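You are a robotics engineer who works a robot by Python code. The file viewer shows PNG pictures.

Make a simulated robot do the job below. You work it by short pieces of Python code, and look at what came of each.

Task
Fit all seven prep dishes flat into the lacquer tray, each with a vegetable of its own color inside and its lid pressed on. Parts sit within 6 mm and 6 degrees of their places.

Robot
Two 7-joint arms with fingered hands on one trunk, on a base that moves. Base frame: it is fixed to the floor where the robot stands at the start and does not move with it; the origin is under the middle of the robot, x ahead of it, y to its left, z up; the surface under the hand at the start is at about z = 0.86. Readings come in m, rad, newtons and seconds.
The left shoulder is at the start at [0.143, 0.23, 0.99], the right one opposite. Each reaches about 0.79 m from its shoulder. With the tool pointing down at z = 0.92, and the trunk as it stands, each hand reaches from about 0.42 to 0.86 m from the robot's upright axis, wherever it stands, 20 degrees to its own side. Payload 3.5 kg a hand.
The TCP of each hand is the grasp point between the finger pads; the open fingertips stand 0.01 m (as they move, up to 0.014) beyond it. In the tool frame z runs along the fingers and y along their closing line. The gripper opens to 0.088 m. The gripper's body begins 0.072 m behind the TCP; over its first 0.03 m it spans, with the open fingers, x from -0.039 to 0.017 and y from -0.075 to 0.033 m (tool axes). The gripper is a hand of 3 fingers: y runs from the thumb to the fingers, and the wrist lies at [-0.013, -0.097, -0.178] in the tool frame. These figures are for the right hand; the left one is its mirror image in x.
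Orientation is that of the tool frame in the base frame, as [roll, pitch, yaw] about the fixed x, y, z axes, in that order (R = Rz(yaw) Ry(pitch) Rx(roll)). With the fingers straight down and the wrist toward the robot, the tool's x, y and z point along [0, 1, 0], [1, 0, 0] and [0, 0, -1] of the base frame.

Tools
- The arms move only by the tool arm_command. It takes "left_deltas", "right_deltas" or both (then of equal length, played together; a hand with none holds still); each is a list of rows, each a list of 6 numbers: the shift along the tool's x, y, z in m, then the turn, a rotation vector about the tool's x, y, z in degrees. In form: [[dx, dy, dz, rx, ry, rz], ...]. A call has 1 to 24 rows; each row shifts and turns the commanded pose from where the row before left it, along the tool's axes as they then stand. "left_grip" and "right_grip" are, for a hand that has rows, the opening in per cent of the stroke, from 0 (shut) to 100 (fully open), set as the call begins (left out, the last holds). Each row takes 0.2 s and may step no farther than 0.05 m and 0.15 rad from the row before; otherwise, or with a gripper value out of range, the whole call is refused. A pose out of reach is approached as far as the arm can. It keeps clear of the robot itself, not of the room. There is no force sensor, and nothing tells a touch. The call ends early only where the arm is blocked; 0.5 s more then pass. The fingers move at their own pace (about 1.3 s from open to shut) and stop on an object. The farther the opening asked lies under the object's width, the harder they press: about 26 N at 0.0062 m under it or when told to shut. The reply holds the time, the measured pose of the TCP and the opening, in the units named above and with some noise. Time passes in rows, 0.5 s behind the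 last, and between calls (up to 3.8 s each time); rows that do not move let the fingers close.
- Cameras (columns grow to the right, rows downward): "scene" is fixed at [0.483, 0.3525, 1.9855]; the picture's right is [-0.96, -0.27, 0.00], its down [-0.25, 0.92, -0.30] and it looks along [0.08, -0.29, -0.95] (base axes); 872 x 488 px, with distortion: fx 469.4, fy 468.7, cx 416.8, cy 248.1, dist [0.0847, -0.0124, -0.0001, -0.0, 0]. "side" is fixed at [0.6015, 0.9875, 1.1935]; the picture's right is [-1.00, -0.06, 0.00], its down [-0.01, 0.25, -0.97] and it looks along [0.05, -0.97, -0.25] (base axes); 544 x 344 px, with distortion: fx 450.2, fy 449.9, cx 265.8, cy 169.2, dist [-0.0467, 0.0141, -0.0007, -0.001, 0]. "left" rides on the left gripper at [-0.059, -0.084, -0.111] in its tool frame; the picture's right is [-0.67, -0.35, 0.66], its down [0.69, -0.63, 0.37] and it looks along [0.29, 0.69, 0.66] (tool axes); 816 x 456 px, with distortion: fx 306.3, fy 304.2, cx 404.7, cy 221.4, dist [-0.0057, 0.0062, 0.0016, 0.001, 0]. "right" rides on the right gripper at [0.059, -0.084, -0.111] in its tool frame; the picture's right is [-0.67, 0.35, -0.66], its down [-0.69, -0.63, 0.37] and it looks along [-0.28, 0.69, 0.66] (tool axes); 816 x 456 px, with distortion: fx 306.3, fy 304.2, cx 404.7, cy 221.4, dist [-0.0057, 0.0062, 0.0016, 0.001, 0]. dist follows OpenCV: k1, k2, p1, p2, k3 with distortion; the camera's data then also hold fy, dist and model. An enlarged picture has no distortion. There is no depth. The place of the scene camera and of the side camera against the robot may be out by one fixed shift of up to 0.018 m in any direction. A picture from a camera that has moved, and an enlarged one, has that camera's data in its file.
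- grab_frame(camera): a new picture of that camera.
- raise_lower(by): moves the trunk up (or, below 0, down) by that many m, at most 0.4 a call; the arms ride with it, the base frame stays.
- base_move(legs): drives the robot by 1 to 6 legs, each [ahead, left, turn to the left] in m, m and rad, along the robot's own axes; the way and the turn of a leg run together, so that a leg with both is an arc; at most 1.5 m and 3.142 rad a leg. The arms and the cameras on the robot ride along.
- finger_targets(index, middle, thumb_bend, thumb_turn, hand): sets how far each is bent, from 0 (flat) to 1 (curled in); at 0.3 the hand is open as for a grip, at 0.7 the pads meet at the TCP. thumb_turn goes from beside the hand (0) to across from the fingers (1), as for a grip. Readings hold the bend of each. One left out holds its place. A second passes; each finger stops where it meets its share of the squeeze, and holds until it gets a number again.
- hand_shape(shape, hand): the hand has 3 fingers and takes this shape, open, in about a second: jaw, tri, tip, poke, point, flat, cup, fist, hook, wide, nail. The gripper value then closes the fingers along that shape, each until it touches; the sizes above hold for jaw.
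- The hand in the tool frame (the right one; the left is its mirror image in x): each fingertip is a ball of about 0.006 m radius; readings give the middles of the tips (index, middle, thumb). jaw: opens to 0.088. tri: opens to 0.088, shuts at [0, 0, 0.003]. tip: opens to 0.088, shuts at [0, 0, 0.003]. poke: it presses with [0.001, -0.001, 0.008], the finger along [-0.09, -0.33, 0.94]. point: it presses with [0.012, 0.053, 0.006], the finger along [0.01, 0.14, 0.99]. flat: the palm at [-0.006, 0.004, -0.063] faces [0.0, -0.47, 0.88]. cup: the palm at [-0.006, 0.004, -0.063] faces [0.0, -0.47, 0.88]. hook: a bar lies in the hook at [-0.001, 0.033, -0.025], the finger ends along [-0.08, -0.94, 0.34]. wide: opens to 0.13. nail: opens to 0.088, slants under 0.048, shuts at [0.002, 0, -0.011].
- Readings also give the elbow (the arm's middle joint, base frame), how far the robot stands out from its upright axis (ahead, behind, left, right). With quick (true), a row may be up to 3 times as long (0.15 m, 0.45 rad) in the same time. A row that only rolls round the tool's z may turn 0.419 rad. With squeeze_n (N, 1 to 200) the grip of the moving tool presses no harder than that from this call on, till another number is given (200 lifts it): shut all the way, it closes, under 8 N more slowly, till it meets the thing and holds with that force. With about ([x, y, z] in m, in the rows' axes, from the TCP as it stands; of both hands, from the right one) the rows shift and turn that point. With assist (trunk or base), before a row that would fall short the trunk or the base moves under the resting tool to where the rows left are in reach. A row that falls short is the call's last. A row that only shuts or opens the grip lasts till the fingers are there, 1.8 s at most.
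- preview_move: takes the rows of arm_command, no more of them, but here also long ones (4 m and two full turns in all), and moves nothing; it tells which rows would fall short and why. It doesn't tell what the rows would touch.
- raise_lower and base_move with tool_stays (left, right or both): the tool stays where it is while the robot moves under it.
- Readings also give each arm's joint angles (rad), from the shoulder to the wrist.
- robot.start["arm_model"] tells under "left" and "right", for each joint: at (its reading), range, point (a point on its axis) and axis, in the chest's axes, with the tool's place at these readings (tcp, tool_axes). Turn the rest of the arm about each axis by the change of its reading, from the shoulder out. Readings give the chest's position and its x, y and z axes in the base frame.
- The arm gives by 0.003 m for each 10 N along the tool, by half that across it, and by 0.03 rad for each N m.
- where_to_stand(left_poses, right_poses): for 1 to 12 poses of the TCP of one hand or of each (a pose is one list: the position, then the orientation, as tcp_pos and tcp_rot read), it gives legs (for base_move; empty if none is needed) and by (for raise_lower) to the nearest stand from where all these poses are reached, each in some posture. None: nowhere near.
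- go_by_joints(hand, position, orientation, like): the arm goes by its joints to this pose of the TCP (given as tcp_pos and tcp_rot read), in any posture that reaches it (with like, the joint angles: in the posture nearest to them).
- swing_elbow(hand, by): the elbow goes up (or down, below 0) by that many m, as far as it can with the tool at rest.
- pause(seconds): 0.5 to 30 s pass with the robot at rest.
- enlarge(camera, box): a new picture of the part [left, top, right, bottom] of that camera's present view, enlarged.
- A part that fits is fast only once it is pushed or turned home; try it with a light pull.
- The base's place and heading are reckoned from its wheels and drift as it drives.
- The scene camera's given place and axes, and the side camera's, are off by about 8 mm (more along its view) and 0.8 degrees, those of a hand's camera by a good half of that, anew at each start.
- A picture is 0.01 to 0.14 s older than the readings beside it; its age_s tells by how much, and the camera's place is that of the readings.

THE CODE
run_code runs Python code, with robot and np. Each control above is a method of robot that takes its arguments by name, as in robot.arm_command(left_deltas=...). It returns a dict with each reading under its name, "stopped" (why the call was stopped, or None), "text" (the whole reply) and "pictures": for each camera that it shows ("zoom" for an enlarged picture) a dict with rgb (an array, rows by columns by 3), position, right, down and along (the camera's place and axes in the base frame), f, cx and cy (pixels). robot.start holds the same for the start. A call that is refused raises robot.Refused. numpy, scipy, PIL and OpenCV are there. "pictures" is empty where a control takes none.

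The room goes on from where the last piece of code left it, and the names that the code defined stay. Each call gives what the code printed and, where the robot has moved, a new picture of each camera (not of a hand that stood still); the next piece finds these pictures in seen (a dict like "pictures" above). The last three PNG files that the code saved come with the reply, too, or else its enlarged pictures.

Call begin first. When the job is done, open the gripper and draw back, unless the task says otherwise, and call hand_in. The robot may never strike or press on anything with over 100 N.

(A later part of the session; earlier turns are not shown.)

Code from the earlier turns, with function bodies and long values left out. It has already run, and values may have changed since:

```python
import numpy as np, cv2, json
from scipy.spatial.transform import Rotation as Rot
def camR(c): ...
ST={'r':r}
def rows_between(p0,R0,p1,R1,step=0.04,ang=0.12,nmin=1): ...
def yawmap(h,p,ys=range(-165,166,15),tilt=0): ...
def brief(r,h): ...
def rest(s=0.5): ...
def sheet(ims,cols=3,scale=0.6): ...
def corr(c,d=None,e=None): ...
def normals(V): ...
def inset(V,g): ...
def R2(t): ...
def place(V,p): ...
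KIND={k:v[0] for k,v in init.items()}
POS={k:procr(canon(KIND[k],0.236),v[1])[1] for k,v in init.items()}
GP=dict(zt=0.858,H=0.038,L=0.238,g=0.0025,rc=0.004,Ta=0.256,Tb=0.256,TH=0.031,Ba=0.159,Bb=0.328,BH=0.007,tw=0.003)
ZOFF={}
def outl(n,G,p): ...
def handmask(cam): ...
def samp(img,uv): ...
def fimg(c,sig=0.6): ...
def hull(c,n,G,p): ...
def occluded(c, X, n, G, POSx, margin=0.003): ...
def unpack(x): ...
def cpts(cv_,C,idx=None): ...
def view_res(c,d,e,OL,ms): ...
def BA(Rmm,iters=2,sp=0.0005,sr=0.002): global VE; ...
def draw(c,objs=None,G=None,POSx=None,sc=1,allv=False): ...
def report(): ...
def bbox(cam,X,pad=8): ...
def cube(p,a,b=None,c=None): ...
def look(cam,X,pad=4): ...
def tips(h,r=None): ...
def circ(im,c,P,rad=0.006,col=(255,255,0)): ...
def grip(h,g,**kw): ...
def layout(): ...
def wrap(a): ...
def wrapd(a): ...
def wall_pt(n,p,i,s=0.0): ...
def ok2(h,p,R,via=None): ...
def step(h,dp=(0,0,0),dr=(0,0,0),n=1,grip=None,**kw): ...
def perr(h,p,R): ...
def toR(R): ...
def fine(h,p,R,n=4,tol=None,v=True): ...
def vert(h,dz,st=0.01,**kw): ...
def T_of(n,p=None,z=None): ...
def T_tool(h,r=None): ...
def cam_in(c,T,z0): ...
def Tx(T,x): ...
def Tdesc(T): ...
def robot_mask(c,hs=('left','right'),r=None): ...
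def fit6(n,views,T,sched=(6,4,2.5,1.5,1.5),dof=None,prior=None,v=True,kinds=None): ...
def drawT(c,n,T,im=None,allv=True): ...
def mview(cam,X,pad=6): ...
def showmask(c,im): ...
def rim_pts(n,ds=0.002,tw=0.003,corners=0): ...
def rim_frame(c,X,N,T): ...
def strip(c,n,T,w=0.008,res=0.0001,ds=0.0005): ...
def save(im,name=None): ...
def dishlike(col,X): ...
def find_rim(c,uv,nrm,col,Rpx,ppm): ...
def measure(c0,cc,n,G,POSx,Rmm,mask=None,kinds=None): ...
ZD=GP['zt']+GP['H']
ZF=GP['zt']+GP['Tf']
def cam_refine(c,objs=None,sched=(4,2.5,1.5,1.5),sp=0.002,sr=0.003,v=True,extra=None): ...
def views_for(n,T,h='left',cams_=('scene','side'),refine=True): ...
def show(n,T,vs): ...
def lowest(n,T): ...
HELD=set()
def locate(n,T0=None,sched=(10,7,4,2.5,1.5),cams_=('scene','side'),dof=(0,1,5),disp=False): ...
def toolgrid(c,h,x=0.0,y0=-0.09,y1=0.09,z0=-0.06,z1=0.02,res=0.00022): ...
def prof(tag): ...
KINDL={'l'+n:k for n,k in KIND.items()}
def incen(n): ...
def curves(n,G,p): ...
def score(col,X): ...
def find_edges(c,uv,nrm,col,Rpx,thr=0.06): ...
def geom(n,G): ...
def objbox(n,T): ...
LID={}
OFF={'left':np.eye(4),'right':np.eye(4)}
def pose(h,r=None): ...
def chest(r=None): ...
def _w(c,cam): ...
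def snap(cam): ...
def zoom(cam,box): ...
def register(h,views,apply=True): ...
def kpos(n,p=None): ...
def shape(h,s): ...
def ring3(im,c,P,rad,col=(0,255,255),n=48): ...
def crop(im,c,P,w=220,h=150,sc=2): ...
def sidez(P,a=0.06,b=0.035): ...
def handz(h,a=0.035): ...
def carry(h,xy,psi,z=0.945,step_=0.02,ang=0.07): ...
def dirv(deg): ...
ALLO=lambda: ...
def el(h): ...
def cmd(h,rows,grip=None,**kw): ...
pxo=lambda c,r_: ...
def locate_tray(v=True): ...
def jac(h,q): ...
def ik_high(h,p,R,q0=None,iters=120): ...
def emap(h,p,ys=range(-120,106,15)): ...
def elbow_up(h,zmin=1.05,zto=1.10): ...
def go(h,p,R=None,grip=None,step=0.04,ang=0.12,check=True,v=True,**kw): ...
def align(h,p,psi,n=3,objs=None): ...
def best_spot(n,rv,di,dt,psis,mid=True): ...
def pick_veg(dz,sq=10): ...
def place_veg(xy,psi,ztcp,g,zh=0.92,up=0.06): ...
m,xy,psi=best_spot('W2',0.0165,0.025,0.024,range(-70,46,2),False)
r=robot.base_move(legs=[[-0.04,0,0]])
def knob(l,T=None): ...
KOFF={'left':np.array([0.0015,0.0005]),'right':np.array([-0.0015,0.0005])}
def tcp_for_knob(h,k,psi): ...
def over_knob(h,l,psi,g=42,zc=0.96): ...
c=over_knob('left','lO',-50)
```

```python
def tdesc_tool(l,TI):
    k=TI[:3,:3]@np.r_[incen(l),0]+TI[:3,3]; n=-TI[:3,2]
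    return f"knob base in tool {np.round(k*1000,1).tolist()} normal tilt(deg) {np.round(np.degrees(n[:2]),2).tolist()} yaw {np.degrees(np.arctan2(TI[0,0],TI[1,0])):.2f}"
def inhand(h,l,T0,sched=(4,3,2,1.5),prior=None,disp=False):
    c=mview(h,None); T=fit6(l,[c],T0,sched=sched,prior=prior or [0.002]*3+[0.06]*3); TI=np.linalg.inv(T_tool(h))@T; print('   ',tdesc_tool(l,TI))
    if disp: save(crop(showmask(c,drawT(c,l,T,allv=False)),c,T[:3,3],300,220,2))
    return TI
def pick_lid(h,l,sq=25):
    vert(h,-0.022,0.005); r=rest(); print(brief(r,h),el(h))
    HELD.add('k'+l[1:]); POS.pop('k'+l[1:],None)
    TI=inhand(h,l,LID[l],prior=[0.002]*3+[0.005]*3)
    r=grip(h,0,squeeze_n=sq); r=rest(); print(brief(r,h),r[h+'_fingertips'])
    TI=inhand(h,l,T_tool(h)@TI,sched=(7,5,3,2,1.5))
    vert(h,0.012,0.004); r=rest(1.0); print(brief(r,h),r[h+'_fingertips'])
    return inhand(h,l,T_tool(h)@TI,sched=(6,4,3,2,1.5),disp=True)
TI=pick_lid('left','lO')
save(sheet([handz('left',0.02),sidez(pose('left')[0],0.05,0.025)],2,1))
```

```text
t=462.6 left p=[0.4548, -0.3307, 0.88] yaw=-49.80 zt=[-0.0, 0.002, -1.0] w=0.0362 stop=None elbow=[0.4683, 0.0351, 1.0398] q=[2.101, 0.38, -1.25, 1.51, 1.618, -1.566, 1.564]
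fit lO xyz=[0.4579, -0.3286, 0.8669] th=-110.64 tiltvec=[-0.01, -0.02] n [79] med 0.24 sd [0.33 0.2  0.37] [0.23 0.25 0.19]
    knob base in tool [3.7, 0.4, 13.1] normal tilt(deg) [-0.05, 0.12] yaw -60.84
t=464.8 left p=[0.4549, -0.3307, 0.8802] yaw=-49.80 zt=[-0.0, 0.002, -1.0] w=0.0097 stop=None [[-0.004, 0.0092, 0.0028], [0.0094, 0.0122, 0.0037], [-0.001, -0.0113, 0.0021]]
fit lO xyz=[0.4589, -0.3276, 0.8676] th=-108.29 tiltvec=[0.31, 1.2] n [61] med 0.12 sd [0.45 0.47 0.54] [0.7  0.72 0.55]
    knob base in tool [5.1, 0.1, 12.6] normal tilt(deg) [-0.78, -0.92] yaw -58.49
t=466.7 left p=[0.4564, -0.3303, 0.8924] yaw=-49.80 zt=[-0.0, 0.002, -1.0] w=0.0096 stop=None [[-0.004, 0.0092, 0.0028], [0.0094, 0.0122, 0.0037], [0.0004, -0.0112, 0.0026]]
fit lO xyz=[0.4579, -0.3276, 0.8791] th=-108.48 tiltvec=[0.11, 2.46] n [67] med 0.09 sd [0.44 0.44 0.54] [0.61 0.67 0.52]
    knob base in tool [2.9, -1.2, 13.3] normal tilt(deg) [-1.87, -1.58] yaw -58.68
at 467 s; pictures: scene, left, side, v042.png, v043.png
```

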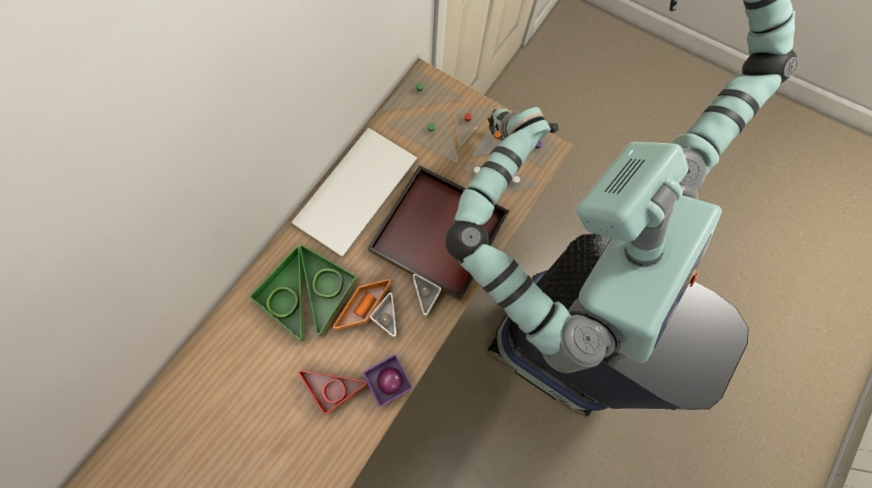

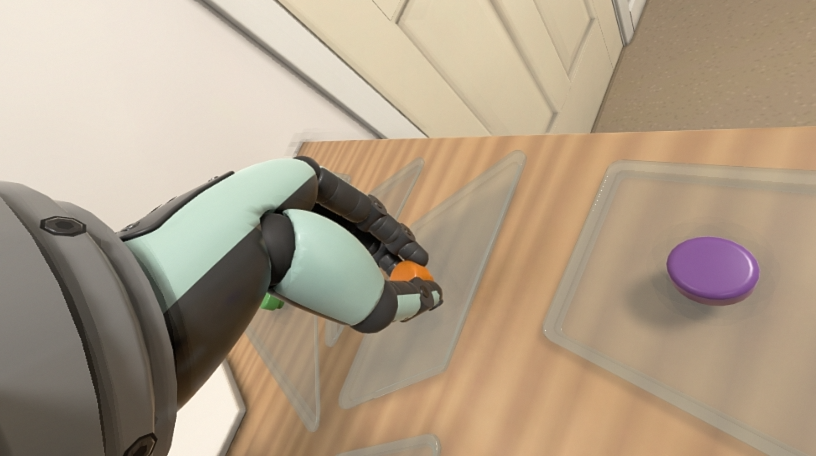

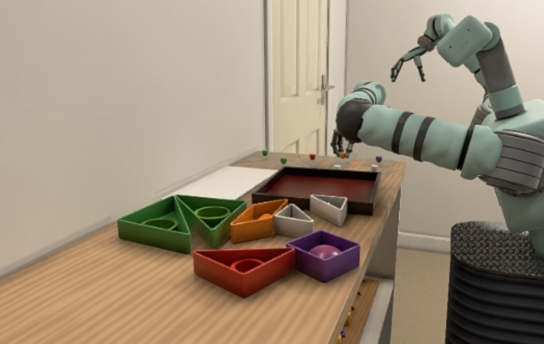

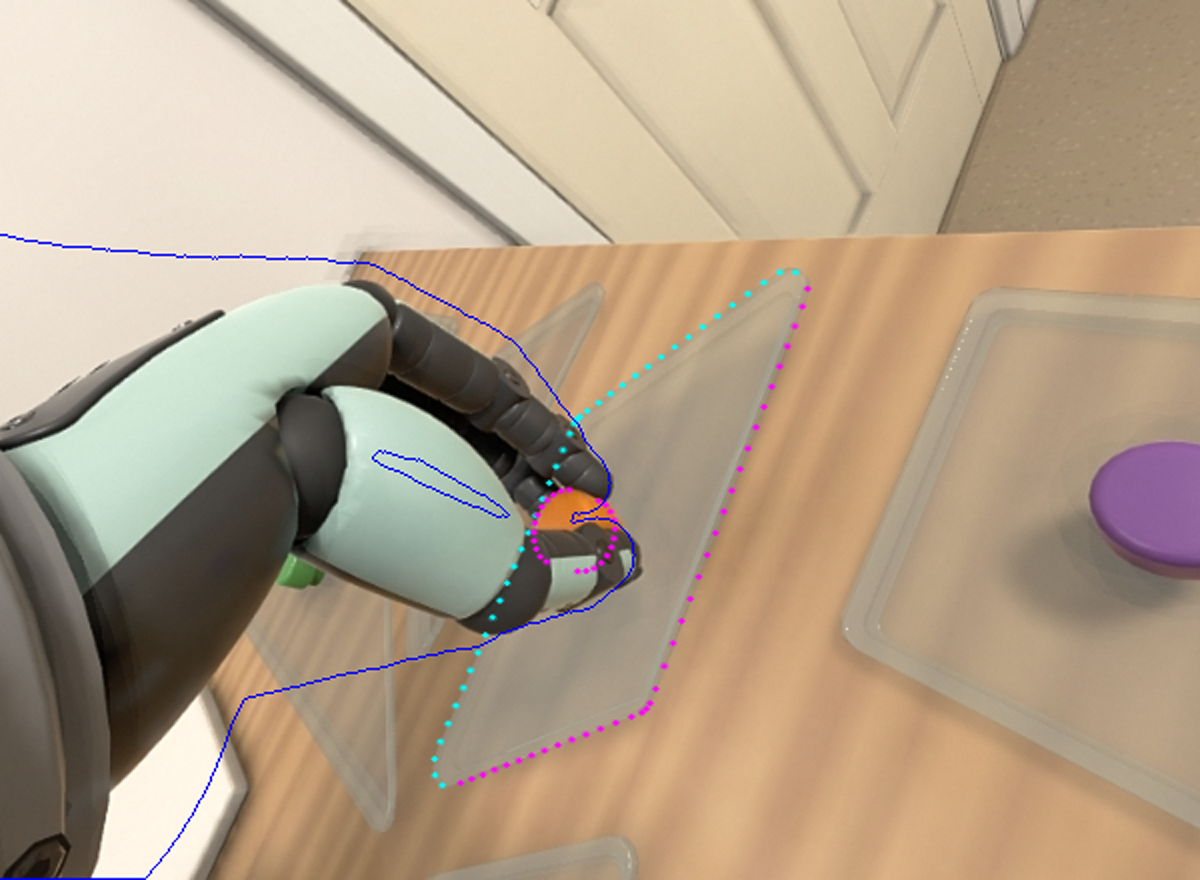

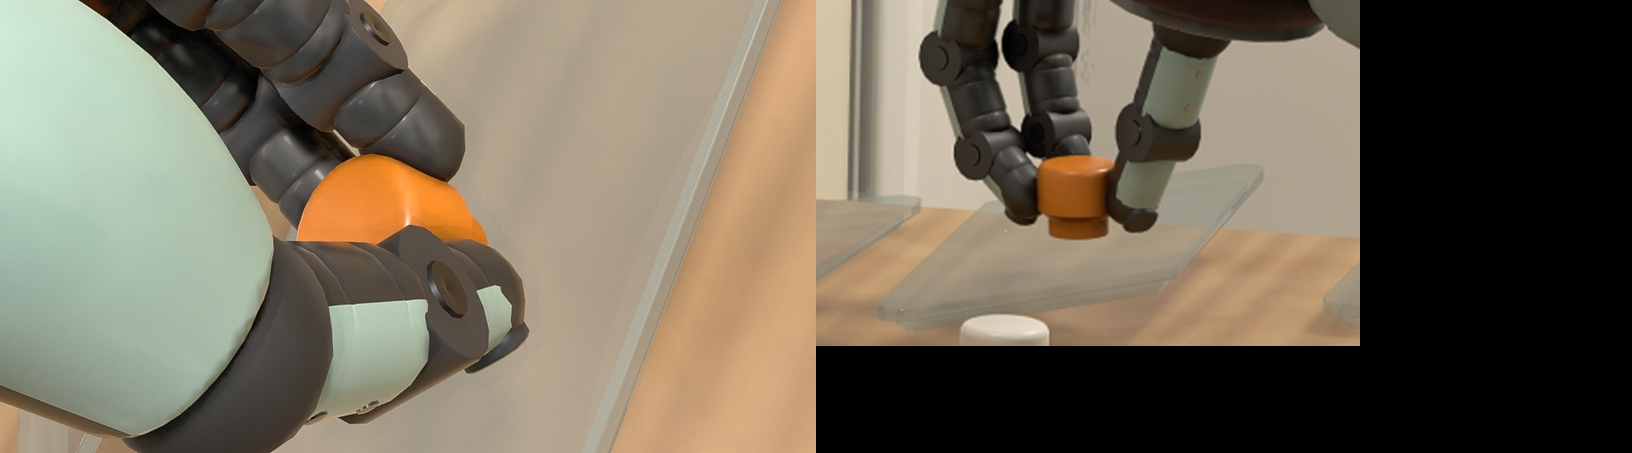

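```python
def Tcam(c): T=np.eye(4); T[:3,:3]=camR(c).T; T[:3,3]=c['position']; return T
TC={}
for h in('left','right'):
    A=[]
    for i in range(3):
        r=rest(); A.append(np.linalg.inv(T_tool(h))@Tcam(corr(snap(h))))
    TC[h]=A[-1]; print(h,np.round([a[:3,3]*1000 for a in A],2).tolist())
def tool_from(c): return Tcam(c)@np.linalg.inv(TC[c['cam']])
def hzoom(h,X,base=None):
    """enlarged hand picture that shares the (refined) pose of base"""
    c=look(h,X,10)
    if base is not None:
        for k in('position','right','down','along'): c[k]=base[k]
    c['mask']=hand_mask(c); return c
def hand_mask(c):
    h=c['cam']; r=dict(ST['r']); T=np.linalg.inv(OFF[h])@tool_from(c); r[h+'_tcp_pos']=T[:3,3]; r[h+'_tcp_rot']=Rot.from_matrix(T[:3,:3]).as_euler('xyz'); return robot_mask(c,(h,),r)
def held_fit(h,l,TI,fixed=('scene','side'),sched=(4,3,2,1.5),disp=True,prior=None):
    rest(); c=cam_refine(mview(h,None),objs=ALLO(),sp=0.0012,sr=0.002); Tt=tool_from(c); T0=Tt@TI
    vs=[c]+[mview(k,objbox(l,T0)) for k in fixed]
    T=fit6(l,vs,T0,sched=sched,prior=prior or [0.002]*3+[0.04]*3); TI=np.linalg.inv(Tt)@T; print('   ',tdesc_tool(l,TI) if l[0]=='l' else '')
    if disp: save(sheet([crop(drawT(c,l,T,allv=False),c,T[:3,3],218,122,2)]+[drawT(v,l,T,allv=False) for v in vs[1:]],2,1))
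    return T,TI,Tt
carry('left',[0.55,-0.03],-45,0.93); vert('left',-0.02)
T,TI1,Tt=held_fit('left','lO',TI,fixed=(),disp=False); T,TI,Tt=held_fit('left','lO',TI)
```

```text
left [[-59.85, -88.37, -110.58], [-59.85, -88.37, -110.58], [-59.85, -88.37, -110.58]]
right [[54.61, -84.05, -104.44], [54.6, -84.15, -104.54], [54.61, -84.05, -104.54]]
cam left n 186 med 0.18 true-minus-read at TCP (mm) [-0.8  1.   0.3] rot [-0.03 -0.05  0.05] sd [0.4 0.3 0.3 0.9 1.2 1. ]
fit lO xyz=[0.5562, -0.0285, 0.897] th=-91.65 tiltvec=[-2.64, 4.04] n [62] med 0.24 sd [0.49 0.56 0.56] [0.71 0.68 0.66]
    knob base in tool [5.5, 0.1, 12.2] normal tilt(deg) [-4.59, -1.4] yaw -46.52
cam left n 186 med 0.20 true-minus-read at TCP (mm) [-1.   1.   0.4] rot [-0.04 -0.05  0.04] sd [0.4 0.3 0.3 0.9 1.2 1. ]
fit lO xyz=[0.556, -0.0327, 0.8942] th=-119.33 tiltvec=[1.61, 10.3] n [51, 5, 36] med 0.97 sd [0.42 0.36 0.37] [0.6  0.4  0.77]
    knob base in tool [2.5, 3.0, 15.1] normal tilt(deg) [-6.03, -8.84] yaw -74.17
at 477 s; pictures: scene, left, side, v044.png
```

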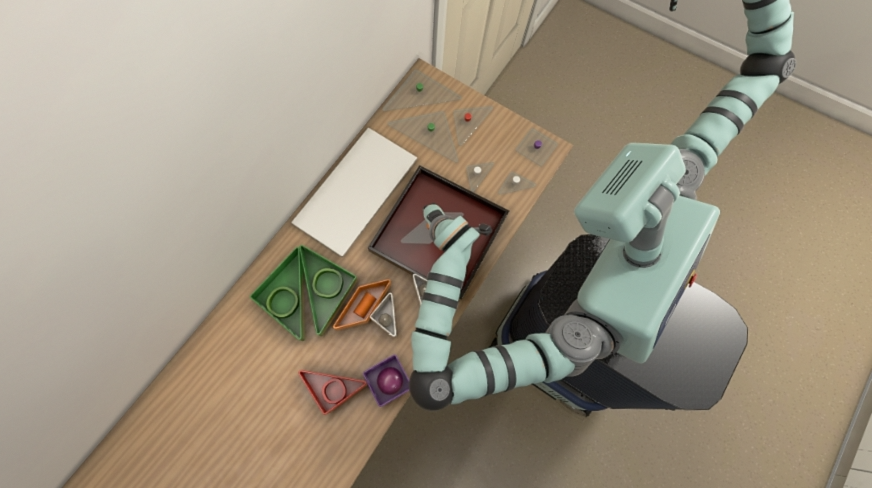

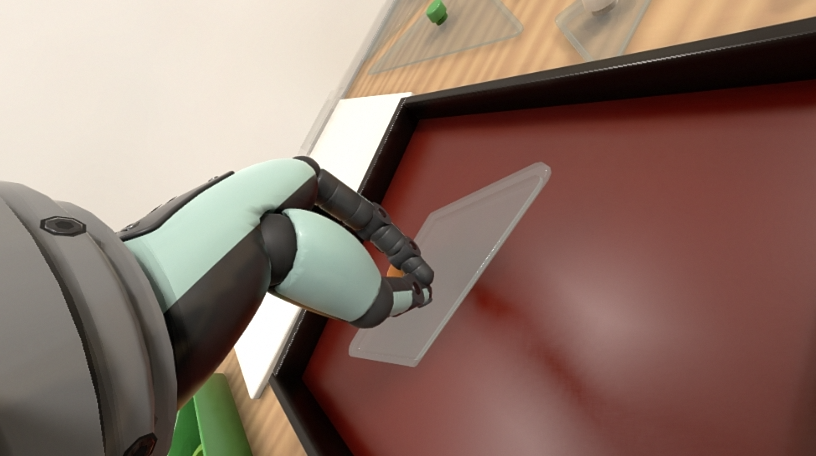

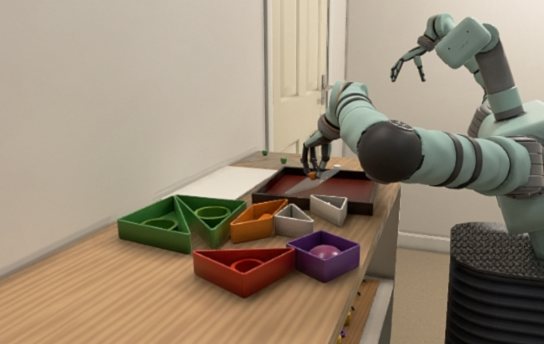

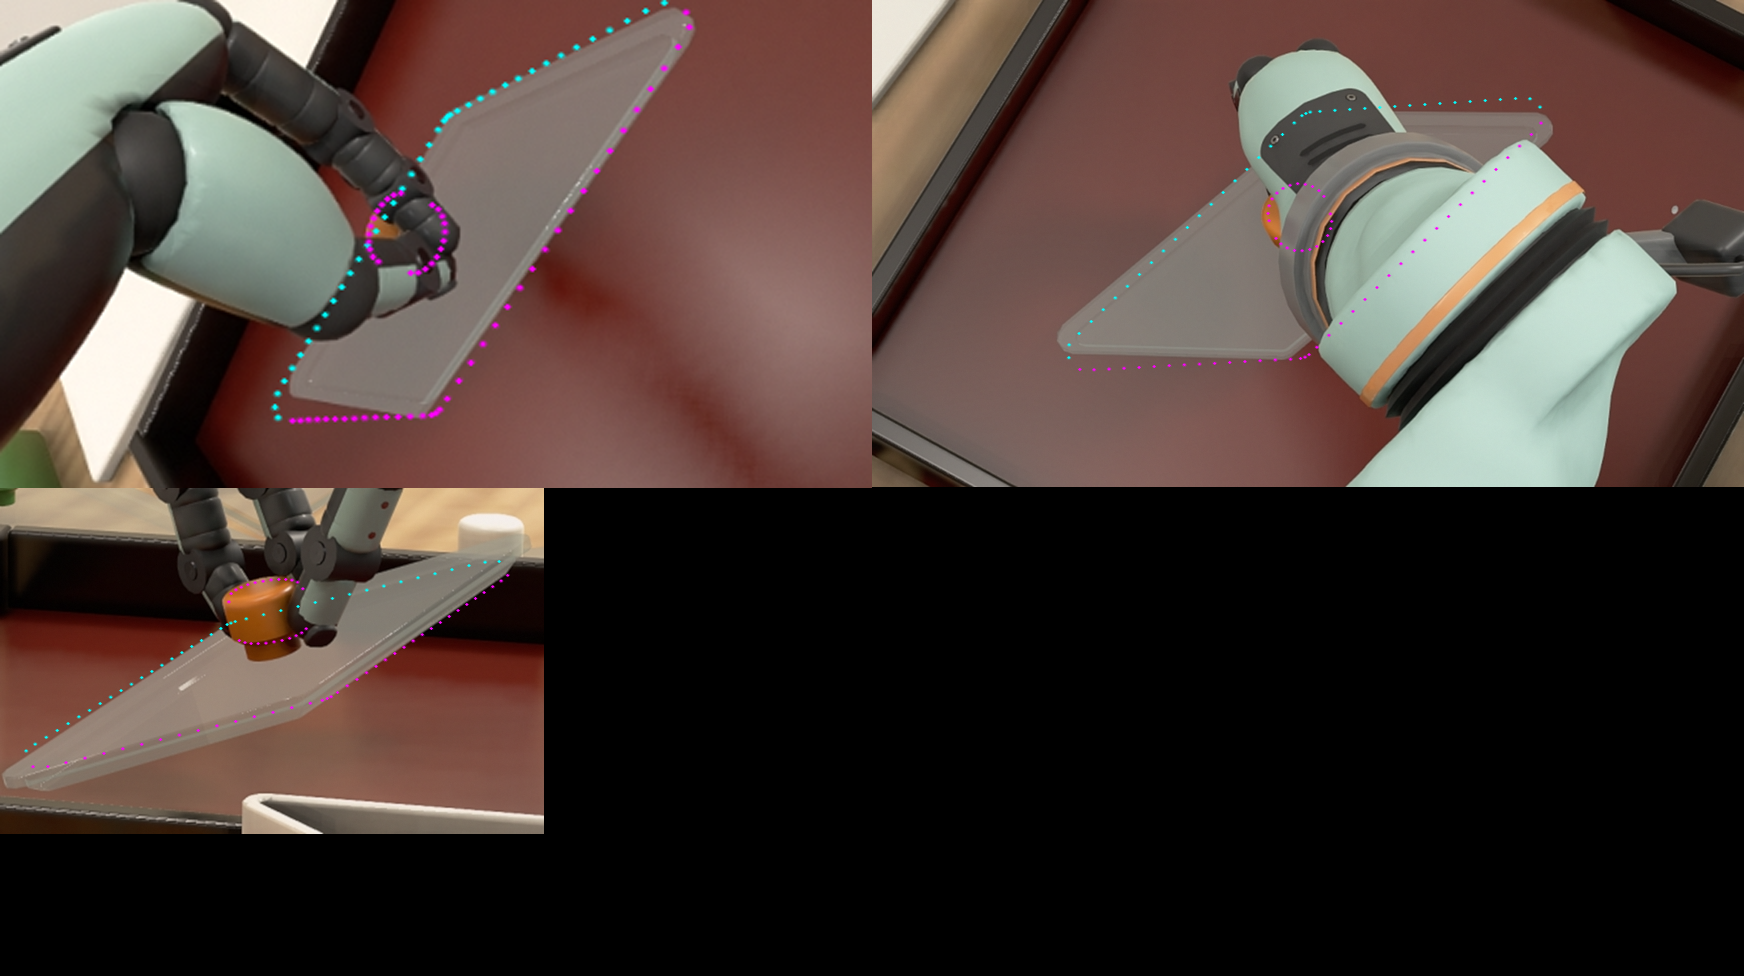

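```python
print(ST['r']['left_fingertips'],ST['r']['left_bend'])
r=vert('left',-0.021,0.007); print(brief(r,'left'),r['left_fingertips'],r['left_bend'])
r=grip('left',45); r=rest(); print(r['left_fingertips']); vert('left',0.025,0.008); rest()
```

```text
[[-0.0038, -0.0043, -0.0013], [0.0046, 0.0167, 0.0047], [0.0029, -0.0067, 0.0013]] [0.74, 0.58, 0.68, 1.0]
t=478.1 left p=[0.5514, -0.0302, 0.8876] yaw=-45.11 zt=[0.005, -0.006, -1.0] w=0.0058 stop=None [[-0.0045, -0.0016, -0.0005], [0.011, 0.0142, 0.004], [-0.0003, -0.0085, 0.0026]] [0.73, 0.62, 0.68, 1.0]
[[-0.0053, 0.0251, 0.0026], [0.0103, 0.0261, 0.0028], [-0.0001, -0.0274, 0.0024]]
at 482 s; pictures: scene, left, side
```

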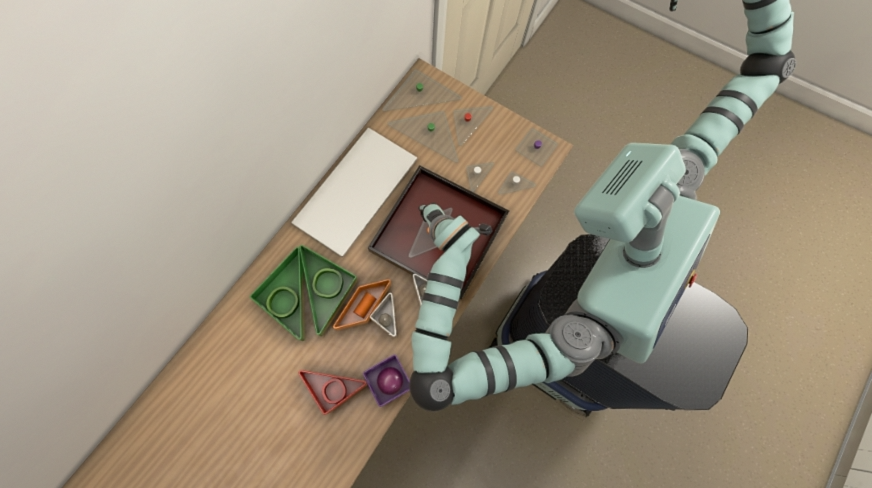

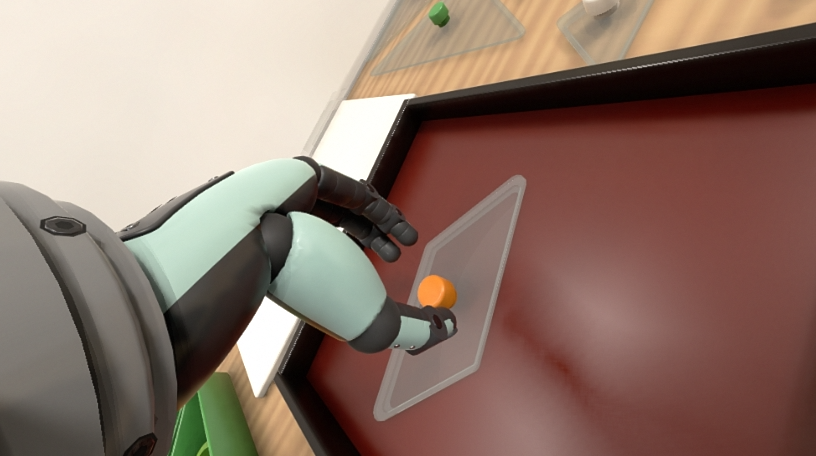

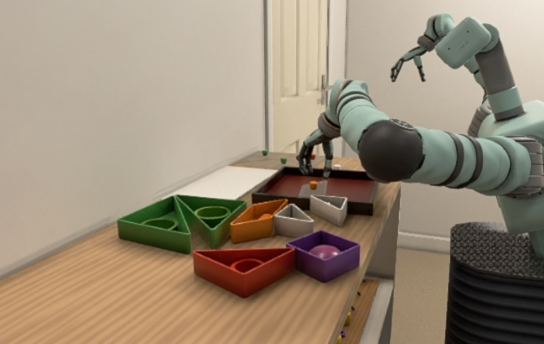

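```python
def relid(h,l,T0,z,sched=(12,8,5,3,2,1.5),yaws=(0,)):
    """lid lying flat at plate-top height z, from the hand picture"""
    rest(); c=cam_refine(mview(h,None),objs=ALLO(),sp=0.0012,sr=0.002); best=None
    for y in yaws:
        T=T_of(l,np.r_[T0[:2,3],np.arctan2(T0[1,0],T0[0,0])+np.radians(y)],z); T=fit6(l,[c],T,sched=sched,dof=[0,1,5],v=False)
        ms=measure(c,cam_in(c,T,GP['lz']),l,GP,{l:np.zeros(3)},1.5,c['mask']); q=sum((np.abs(m['off']*m['mm'])<0.6).sum() for m in ms)
        if best is None or q>best[0]: best=(q,T)
    print('relid',l,best[0],Tdesc(best[1])); LID[l]=best[1]; return c
ZLT=ZF+0.0073
T0=T_of('lO',np.array([0.553,-0.03,np.radians(-100)]),ZLT)
c=relid('left','lO',T0,ZLT,yaws=(-15,0,15)); fit6('lO',[c,mview('side',objbox('lO',LID['lO']))],LID['lO'],sched=(3,2,1.5),dof=[0,1,2,5])
KOFFS={'jaw':(0.0015,0.0005),'tri':(-0.0003,0.0003),'tip':(0.0,-0.0003)}; KZ={'jaw':0.0133,'tri':0.0133,'tip':0.0123}
def inhand(h,l,TI,sched=(4,3,2,1.5),prior=None,disp=False,v=True):
    c=mview(h,None); c['mask']=hand_mask(c); Tt=tool_from(c); T=fit6(l,[c],Tt@TI,sched=sched,prior=prior or [0.002]*3+[0.06]*3,v=False); TI=np.linalg.inv(Tt)@T
    if v: print('   ',tdesc_tool(l,TI),ST['r'][h+'_fingertips'],ST['r'][h+'_gripper_width'])
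    if disp: save(crop(drawT(c,l,T,allv=False),c,T[:3,3],300,220,1.5))
    return TI
def to_knob(h,l,psi,sh,g=42,dz=0.0):
    KOFF[h]=np.array(KOFFS[sh])*[1 if h=='left' else -1,1]; k=knob(l); xy=tcp_for_knob(h,k,psi); zg=k[2]+KZ[sh]+dz
    go(h,[*xy,zg+0.022],psi,grip=g,v=False); fine(h,[*xy,zg+0.022],psi,2,v=False); elbow_up(h,1.04)
    for i in range(2):   # servo on the lid itself as the hand camera sees it
        rest(); c=mview(h,None); c['mask']=hand_mask(c); Tt=tool_from(c)
        T=fit6(l,[c],LID[l],sched=(4,3,2,1.5),prior=[0.002,0.002,0.0015,0.003,0.003,0.01],v=False); kk=knob(l,T)
        want=np.r_[tcp_for_knob(h,kk,psi),kk[2]+KZ[sh]+dz+(0.022 if i==0 else 0.010)]; e=want-Tt[:3,3]
        step(h,e,n=3)
    print('last correction',np.round(e*1000+[0,0,12],1)); vert(h,-0.010,0.004); rest()
    return inhand(h,l,np.linalg.inv(T_tool(h))@T,prior=[0.002]*3+[0.003,0.003,0.01])
def trial(sh,sq,psi=-45,g=0):
    h='left';l='lO'
    if ST['r']['left_shape']!=sh: vert(h,0.01); shape(h,sh)
    TI0=to_knob(h,l,psi,sh); r=grip(h,g,squeeze_n=sq); rest(); TI=inhand(h,l,TI0,sched=(7,5,3,2,1.5))
    vert(h,0.007,0.004)
    for t in (0.5,2,4,6):
        rest(t); TI=inhand(h,l,TI,sched=(7,5,3,2,1.5))
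        if np.degrees(Rot.from_matrix(TI[:3,:3]@TI0[:3,:3].T).magnitude())>10: break
    im=handz(h,0.02); vert(h,-0.007,0.004); T=T_tool(h)@TI; grip(h,42); rest(); vert(h,0.022,0.008); relid(h,l,T,ZLT); return im
ims=[trial('tri',10),trial('tip',10)]
save(sheet(ims,2,1))
```

```text
cam left n 183 med 0.18 true-minus-read at TCP (mm) [-0.8  0.7 -0.7] rot [-0.02 -0.01  0.03] sd [0.4 0.4 0.3 0.9 1.2 1.1]
relid lO 32 xyz=[0.5569, -0.0279, 0.8729] th=-100.00 tiltvec=[0.0, 0.0]
fit lO xyz=[0.557, -0.0279, 0.8727] th=-99.84 tiltvec=[0.0, 0.0] n [9, 4] med 0.17 sd [0.28 0.37 0.33] [ 0.    0.   17.19]
last correction [-1.3 -0.   0.8]
    knob base in tool [-0.1, 1.2, 14.2] normal tilt(deg) [0.12, -0.15] yaw -54.78 [[-0.0072, 0.0245, 0.0027], [0.0069, 0.0241, 0.004], [0.0003, -0.0248, 0.0024]] 0.0361
    knob base in tool [-0.1, 1.2, 14.2] normal tilt(deg) [0.12, -0.15] yaw -54.78 [[-0.0068, 0.0092, 0.0038], [0.0067, 0.0098, 0.0032], [-0.0003, -0.0151, 0.0029]] 0.0109
    knob base in tool [-0.1, 1.2, 14.2] normal tilt(deg) [0.12, -0.15] yaw -54.78 [[-0.0068, 0.0089, 0.003], [0.0069, 0.0101, 0.0036], [-0.0003, -0.0151, 0.0029]] 0.0105
    knob base in tool [-0.1, 1.2, 14.2] normal tilt(deg) [0.12, -0.15] yaw -54.78 [[-0.0068, 0.0089, 0.003], [0.0069, 0.0101, 0.0036], [-0.0003, -0.0151, 0.0029]] 0.0105
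    knob base in tool [-0.1, 1.2, 14.2] normal tilt(deg) [0.12, -0.15] yaw -54.78 [[-0.0068, 0.0089, 0.003], [0.0069, 0.0101, 0.0036], [-0.0003, -0.0151, 0.0029]] 0.0105
    knob base in tool [-0.1, 1.2, 14.2] normal tilt(deg) [0.12, -0.15] yaw -54.78 [[-0.0068, 0.0089, 0.003], [0.0071, 0.0103, 0.0031], [0.0001, -0.0149, 0.0023]] 0.011
cam left n 170 med 0.19 true-minus-read at TCP (mm) [-0.3 -0.6 -0.5] rot [-0.08 -0.05 -0.03] sd [0.4 0.4 0.3 1.  1.2 1.3]
relid lO 34 xyz=[0.554, -0.0249, 0.8729] th=-100.01 tiltvec=[0.0, 0.0]
  elbow 1.040 -> 1.098
last correction [-1.2  0.4  0.9]
    knob base in tool [0.6, 0.8, 15.4] normal tilt(deg) [-0.17, 0.03] yaw -55.01 [[0.0001, 0.0253, 0.0023], [0.0077, -0.0026, -0.0409], [0.0001, -0.0247, 0.0033]] 0.0375
    knob base in tool [0.6, 0.8, 15.4] normal tilt(deg) [-0.17, 0.03] yaw -55.01 [[0.0003, 0.0134, 0.004], [0.0064, -0.0035, -0.0472], [0.0002, -0.0136, 0.0015]] 0.0136
    knob base in tool [0.6, 0.8, 15.4] normal tilt(deg) [-0.17, 0.03] yaw -55.01 [[0.0003, 0.0115, 0.0034], [0.0069, -0.0014, -0.0493], [-0.0007, -0.0127, 0.0021]] 0.0132
    knob base in tool [0.6, 0.8, 15.4] normal tilt(deg) [-0.17, 0.03] yaw -55.01 [[0.0003, 0.0115, 0.0034], [0.0069, -0.0014, -0.0493], [-0.0007, -0.0127, 0.0021]] 0.0132
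    knob base in tool [0.6, 0.8, 15.4] normal tilt(deg) [-0.17, 0.03] yaw -55.01 [[0.0003, 0.0115, 0.0034], [0.0069, -0.0014, -0.0493], [-0.0007, -0.0127, 0.0021]] 0.0132
    knob base in tool [0.6, 0.8, 15.4] normal tilt(deg) [-0.17, 0.03] yaw -55.01 [[0.0003, 0.0115, 0.0034], [0.0069, -0.0014, -0.0493], [0.0002, -0.0129, 0.0015]] 0.0131
cam left n 175 med 0.20 true-minus-read at TCP (mm) [-0.9 -1.1 -0.3] rot [-0.08 -0.05 -0.02] sd [0.4 0.4 0.3 1.  1.2 1.2]
relid lO 37 xyz=[0.5529, -0.0235, 0.8729] th=-100.01 tiltvec=[0.0, 0.0]
at 538 s; pictures: scene, left, side, v045.png
```

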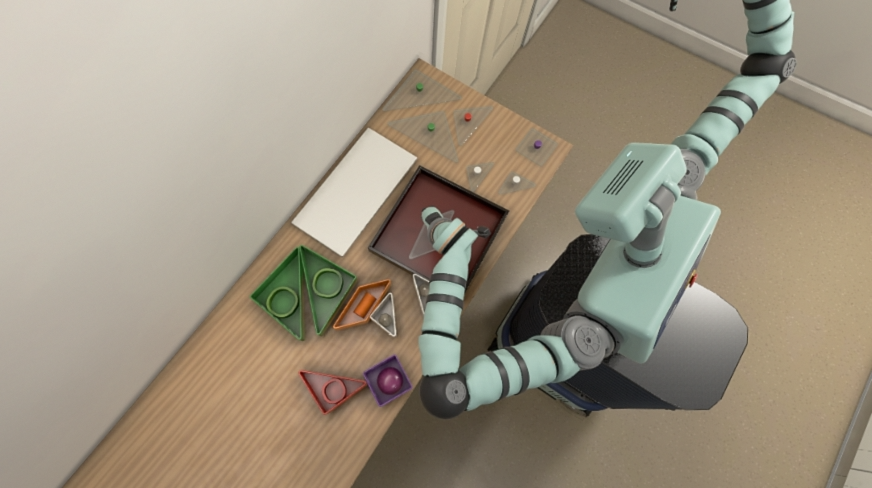

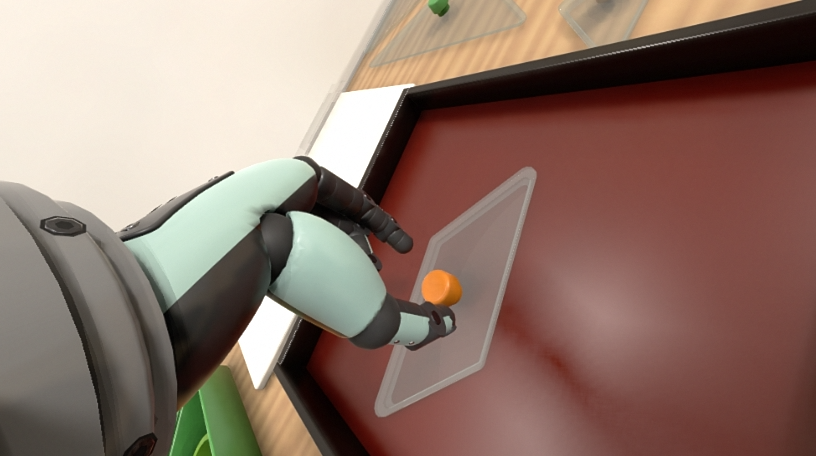

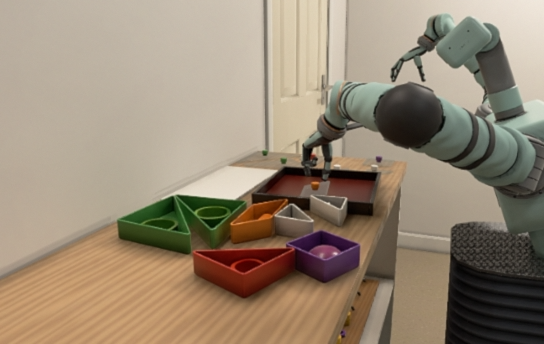

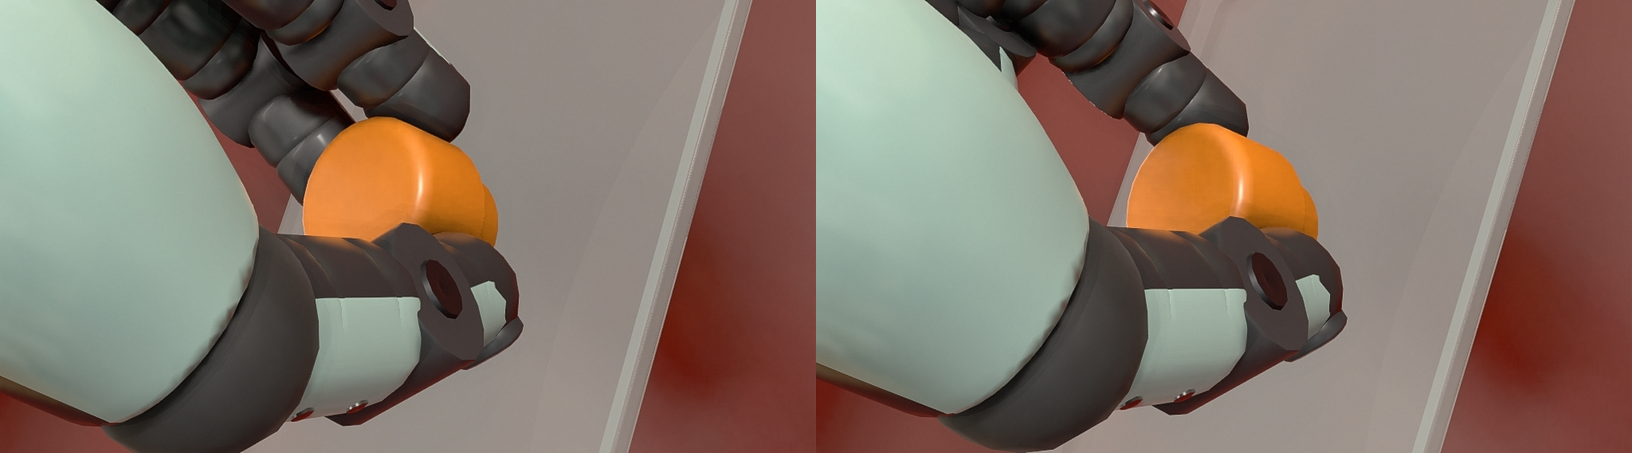

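```python
def occluded(c,X,n,G,POSx,margin=0.003):
    occ=np.zeros(len(X),bool); C=c['position']
    for m,p in POSx.items():
        if m==n or m=='B': continue
        V,g,rc,z0,z1=geom(m,G); W=place(inset(V,g-margin),p); Nn=normals(W)
        D=C-X; lo=np.zeros(len(X)); hi=np.clip((z1-0.0015-X[:,2])/D[:,2],None,1)
        for w,nn in zip(W,Nn):
            a=(X[:,:2]-w)@nn; b=D[:,:2]@nn; tt=-a/np.where(np.abs(b)<1e-9,1e-9,b)
            hi=np.where(b>0,np.minimum(hi,tt),hi); lo=np.where(b<0,np.maximum(lo,tt),lo)
        o=hi>lo
        if m=='T':
            Wi=place(inset(V,0.008),p); Ni=normals(Wi); E=X+D*np.clip((z1-X[:,2])/D[:,2],0,1)[:,None]
            o&=~np.all([(E[:,:2]-w)@nn<0 for w,nn in zip(Wi,Ni)],0)
        occ|=o
    return occ
c=relid('left','lO',LID['lO'],ZLT,yaws=(-8,0,8)); T=fit6('lO',[c,mview('side',objbox('lO',LID['lO']))],LID['lO'],sched=(3,2,1.5),dof=[0,1,2,5])
save(crop(drawT(c,'lO',T,allv=False),c,T[:3,3],300,220,1.5))
ims=[trial('tip',10),trial('tri',10)]
```

```text
cam left n 176 med 0.22 true-minus-read at TCP (mm) [-0.9 -1.  -0.3] rot [-0.08 -0.06 -0.02] sd [0.4 0.4 0.3 1.  1.2 1.2]
relid lO 86 xyz=[0.553, -0.0236, 0.8729] th=-98.00 tiltvec=[0.0, 0.0]
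fit lO xyz=[0.5533, -0.0234, 0.8728] th=-98.05 tiltvec=[0.0, 0.0] n [91, 63] med 0.44 sd [0.12 0.2  0.17] [0.   0.   0.14]
last correction [-0.3  0.1  0.8]
    knob base in tool [0.3, 0.1, 12.9] normal tilt(deg) [0.12, 0.09] yaw -53.42 [[0.0004, 0.0256, 0.0037], [0.0076, -0.0034, -0.0399], [0.0004, -0.025, 0.0033]] 0.0357
    knob base in tool [0.7, -2.3, 12.5] normal tilt(deg) [0.19, -0.38] yaw -53.85 [[-0.0001, 0.0106, 0.0021], [0.0071, -0.0025, -0.0475], [-0.0002, -0.0142, 0.0017]] 0.0124
    knob base in tool [0.7, -2.4, 12.3] normal tilt(deg) [-0.11, -0.53] yaw -53.93 [[-0.0001, 0.0106, 0.0021], [0.007, -0.0032, -0.0496], [-0.0002, -0.0142, 0.0017]] 0.0124
    knob base in tool [0.7, -2.4, 12.3] normal tilt(deg) [-0.13, -0.56] yaw -53.94 [[-0.0001, 0.0106, 0.0021], [0.007, -0.0032, -0.0496], [-0.0002, -0.0142, 0.0017]] 0.0124
    knob base in tool [0.7, -2.4, 12.3] normal tilt(deg) [-0.15, -0.56] yaw -53.96 [[-0.0001, 0.0106, 0.0021], [0.007, -0.0032, -0.0496], [-0.0002, -0.0142, 0.0017]] 0.0124
    knob base in tool [0.7, -2.4, 12.3] normal tilt(deg) [-0.14, -0.57] yaw -53.95 [[-0.0001, 0.0106, 0.0021], [0.007, -0.0032, -0.0496], [-0.0002, -0.0142, 0.0017]] 0.0124
cam left n 177 med 0.22 true-minus-read at TCP (mm) [-0.9  0.4  0.5] rot [-0.04 -0.11 -0.02] sd [0.4 0.4 0.3 1.  1.2 1.4]
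relid lO 85 xyz=[0.5516, -0.0214, 0.8729] th=-98.64 tiltvec=[0.0, 0.0]
last correction [-0.3  0.7  0.6]
    knob base in tool [-0.6, 0.2, 13.9] normal tilt(deg) [-0.02, 0.01] yaw -53.61 [[-0.0072, 0.0249, 0.0039], [0.0062, 0.0246, 0.003], [-0.0006, -0.0248, 0.0017]] 0.0377
    knob base in tool [-0.1, -1.9, 14.0] normal tilt(deg) [0.42, 0.05] yaw -55.14 [[-0.0089, 0.0081, 0.0043], [0.0073, 0.0124, 0.0028], [0.0, -0.0136, 0.002]] 0.0101
    knob base in tool [0.0, -2.1, 14.1] normal tilt(deg) [1.24, -0.59] yaw -56.55 [[-0.0089, 0.0081, 0.0043], [0.0073, 0.0124, 0.0028], [-0.0001, -0.0135, 0.0028]] 0.0084
    knob base in tool [-0.2, -2.0, 14.0] normal tilt(deg) [-0.03, -0.19] yaw -52.44 [[-0.0089, 0.0081, 0.0043], [0.0082, 0.0121, 0.0032], [-0.0005, -0.0132, 0.0027]] 0.0097
    knob base in tool [0.4, -1.9, 13.8] normal tilt(deg) [0.67, -1.25] yaw -55.57 [[-0.0089, 0.0081, 0.0043], [0.0082, 0.0121, 0.0032], [0.0002, -0.0128, 0.0019]] 0.0103
    knob base in tool [0.3, -1.9, 13.6] normal tilt(deg) [1.27, -0.23] yaw -54.63 [[-0.0089, 0.0081, 0.0043], [0.0072, 0.0125, 0.0018], [0.0002, -0.0128, 0.0019]] 0.0099
cam left n 178 med 0.21 true-minus-read at TCP (mm) [0.1 0.  0.1] rot [-0.07 -0.13  0.02] sd [0.4 0.4 0.3 1.  1.2 1.4]
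relid lO 86 xyz=[0.5505, -0.0205, 0.8729] th=-100.39 tiltvec=[0.0, 0.0]
at 591 s; pictures: scene, left, side, v046.png
```

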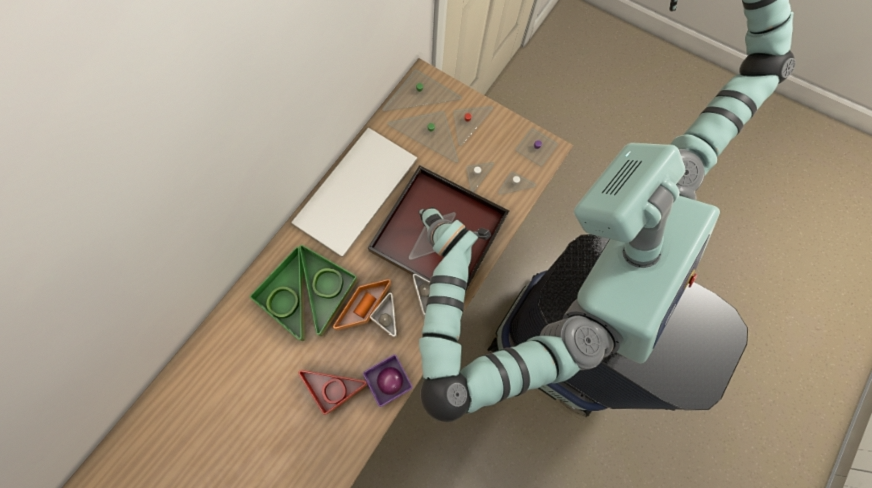

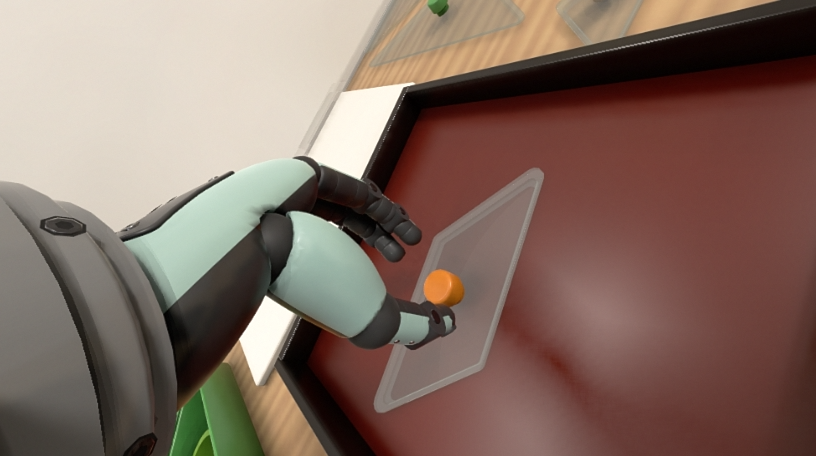

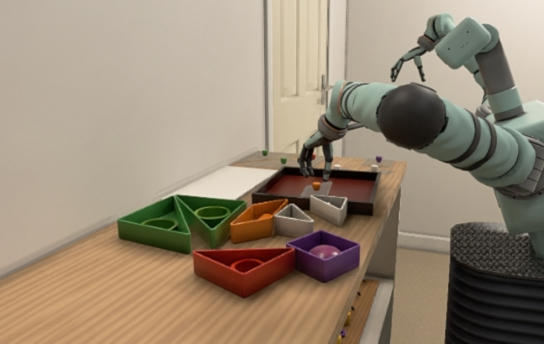

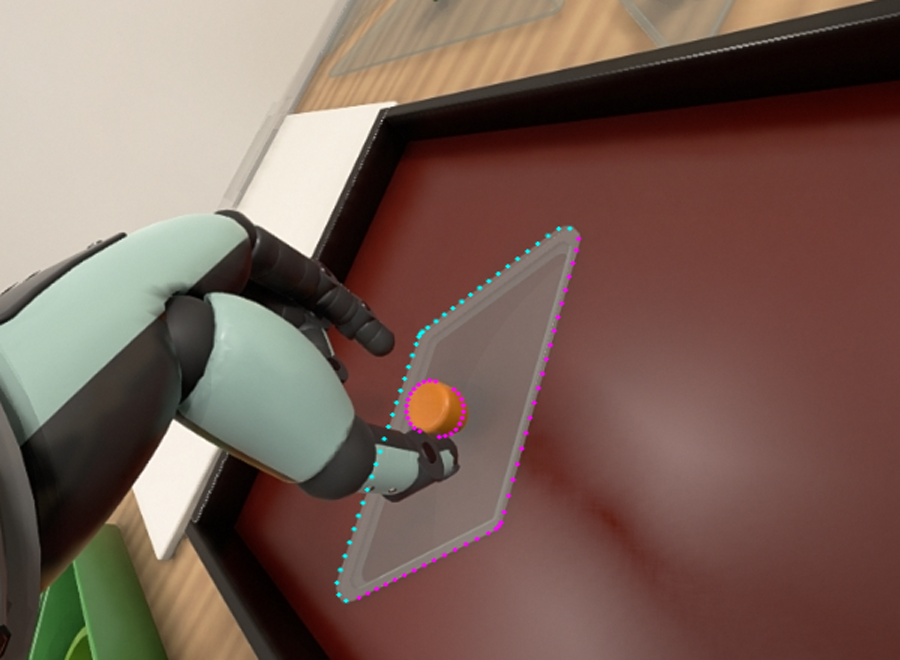

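```python
KOFFS['tip']=(0.0003,-0.0018)
def tmove(h,Tnow,Twant,n=1,**kw):
    """move the tool by the relative motion Tnow->Twant (tool poses), in the tool's own axes"""
    return cmd(h,rows_between(Tnow[:3,3],Tnow[:3,:3],Twant[:3,3],Twant[:3,:3],0.01,0.05,n),**kw)
def take_lid(h,l,psi,sq=10):
    if ST['r'][h+'_shape']!='tip': vert(h,0.012); shape(h,'tip')
    TI=to_knob(h,l,psi,'tip'); grip(h,0,squeeze_n=sq); rest(); TI=inhand(h,l,TI,sched=(7,5,3,2,1.5))
    vert(h,0.010,0.004); rest(1.0); return inhand(h,l,TI,sched=(6,4,3,2,1.5))
def lid_goal(n,dz): return T_of(n,POS[n],ZD+ZOFF.get(n,0)+GP['lt']+dz)
def rel_err(T,G):
    D=T@np.linalg.inv(G); return (T[:3,3]-G[:3,3])*1000,np.degrees(Rot.from_matrix(D[:3,:3]).as_rotvec())
def servo_lid(h,l,n,TI,dz,G=None,fixed=(),upd=True,disp=False):
    rest(); c=mview(h,None); c['mask']=hand_mask(c); c=cam_refine(c,objs=ALLO(),sp=0.0012,sr=0.002); Tt=tool_from(c)
    Td=fit6(n,[c],T_of(n),sched=(2.5,1.5),dof=[0,1,5],prior=[0.0005]*3+[0.004]*3,v=False); print('  dish seen vs known',*[np.round(a,2) for a in rel_err(Td,T_of(n))])
    vs=[c]+[mview(k,objbox(l,Tt@TI)) for k in fixed]
    T=fit6(l,vs,Tt@TI,sched=(2.5,1.5),prior=[0.0005]*3+[0.006]*3); TI2=np.linalg.inv(Tt)@T; print('   ',tdesc_tool(l,TI2))
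    if upd: TI=TI2
    G=Td.copy(); G[2,3]+=GP['lt']+dz
    if KINDL[l] in('Q','Pm'):
        k=np.pi/2 if KINDL[l]=='Q' else np.pi; d=np.arctan2(T[1,0],T[0,0])-np.arctan2(G[1,0],G[0,0]); G[:2,:2]=G[:2,:2]@R2(np.round(d/k)*k)
    print('  lid minus goal',*[np.round(a,2) for a in rel_err(Tt@TI,G)])
    if disp: save(crop(drawT(c,n,Td,drawT(c,l,Tt@TI,allv=False),allv=False),c,T[:3,3],260,200,2))
    return TI,Tt,G
def bring_lid(h,l,n,TI,z=0.955,turn=None):
    G=lid_goal(n,0.02); T=T_tool(h)@TI
    if turn is not None: G[:2,:2]=G[:2,:2]@R2(np.radians(turn))
    W=G@np.linalg.inv(TI); p,R=pose(h)
    if p[2]<z: vert(h,z-p[2],0.012)
    go(h,[W[0,3],W[1,3],z],W[:3,:3],step=0.02,ang=0.07,v=False); elbow_up(h); fine(h,W[:3,3],W[:3,:3],2,v=False); print(brief(ST['r'],h),el(h))
TI=take_lid('left','lO',-35)
bring_lid('left','lO','O',TI)
TI,Tt,G=servo_lid('left','lO','O',TI,0.010,disp=True)
```

```text
last correction [-0.6  0.2  0.1]
    knob base in tool [-0.7, -2.3, 12.1] normal tilt(deg) [0.12, 0.09] yaw -65.48 [[0.0005, 0.0251, 0.0039], [0.0082, -0.0033, -0.04], [-0.0007, -0.0246, 0.0028]] 0.0348
    knob base in tool [-0.3, -2.8, 11.8] normal tilt(deg) [0.26, -0.36] yaw -67.80 [[-0.0006, 0.0113, 0.0027], [0.0073, -0.0039, -0.0479], [-0.0003, -0.0141, 0.0028]] 0.012
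    knob base in tool [-0.2, -2.8, 11.6] normal tilt(deg) [0.2, -0.52] yaw -67.88 [[-0.0006, 0.0113, 0.0027], [0.0075, -0.0024, -0.0479], [-0.0003, -0.0141, 0.0028]] 0.012
t=610.7 left p=[0.6645, 0.1902, 0.9344] yaw=-37.71 zt=[0.001, -0.007, -1.0] w=0.0126 stop=None elbow=[0.3567, 0.426, 1.0725] q=[2.007, 1.859, -1.443, 1.777, 2.187, -1.196, 0.374]
cam left n 256 med 0.28 true-minus-read at TCP (mm) [-0.1  0.4 -0.6] rot [-0.06  0.03 -0.01] sd [0.2 0.2 0.2 1.  1.  0.7]
  dish seen vs known [-0.02 -0.02  0.  ] [0.   0.   0.08]
fit lO xyz=[0.665, 0.191, 0.9224] th=-105.87 tiltvec=[0.08, 0.19] n [70] med 0.37 sd [0.26 0.23 0.3 ] [0.27 0.29 0.22]
    knob base in tool [-0.0, -2.7, 11.8] normal tilt(deg) [0.29, -0.63] yaw -68.21
  lid minus goal [ 1.57 -1.48 11.87] [ 0.08  0.19 -0.5 ]
at 611 s; pictures: scene, left, side, v047.png
```

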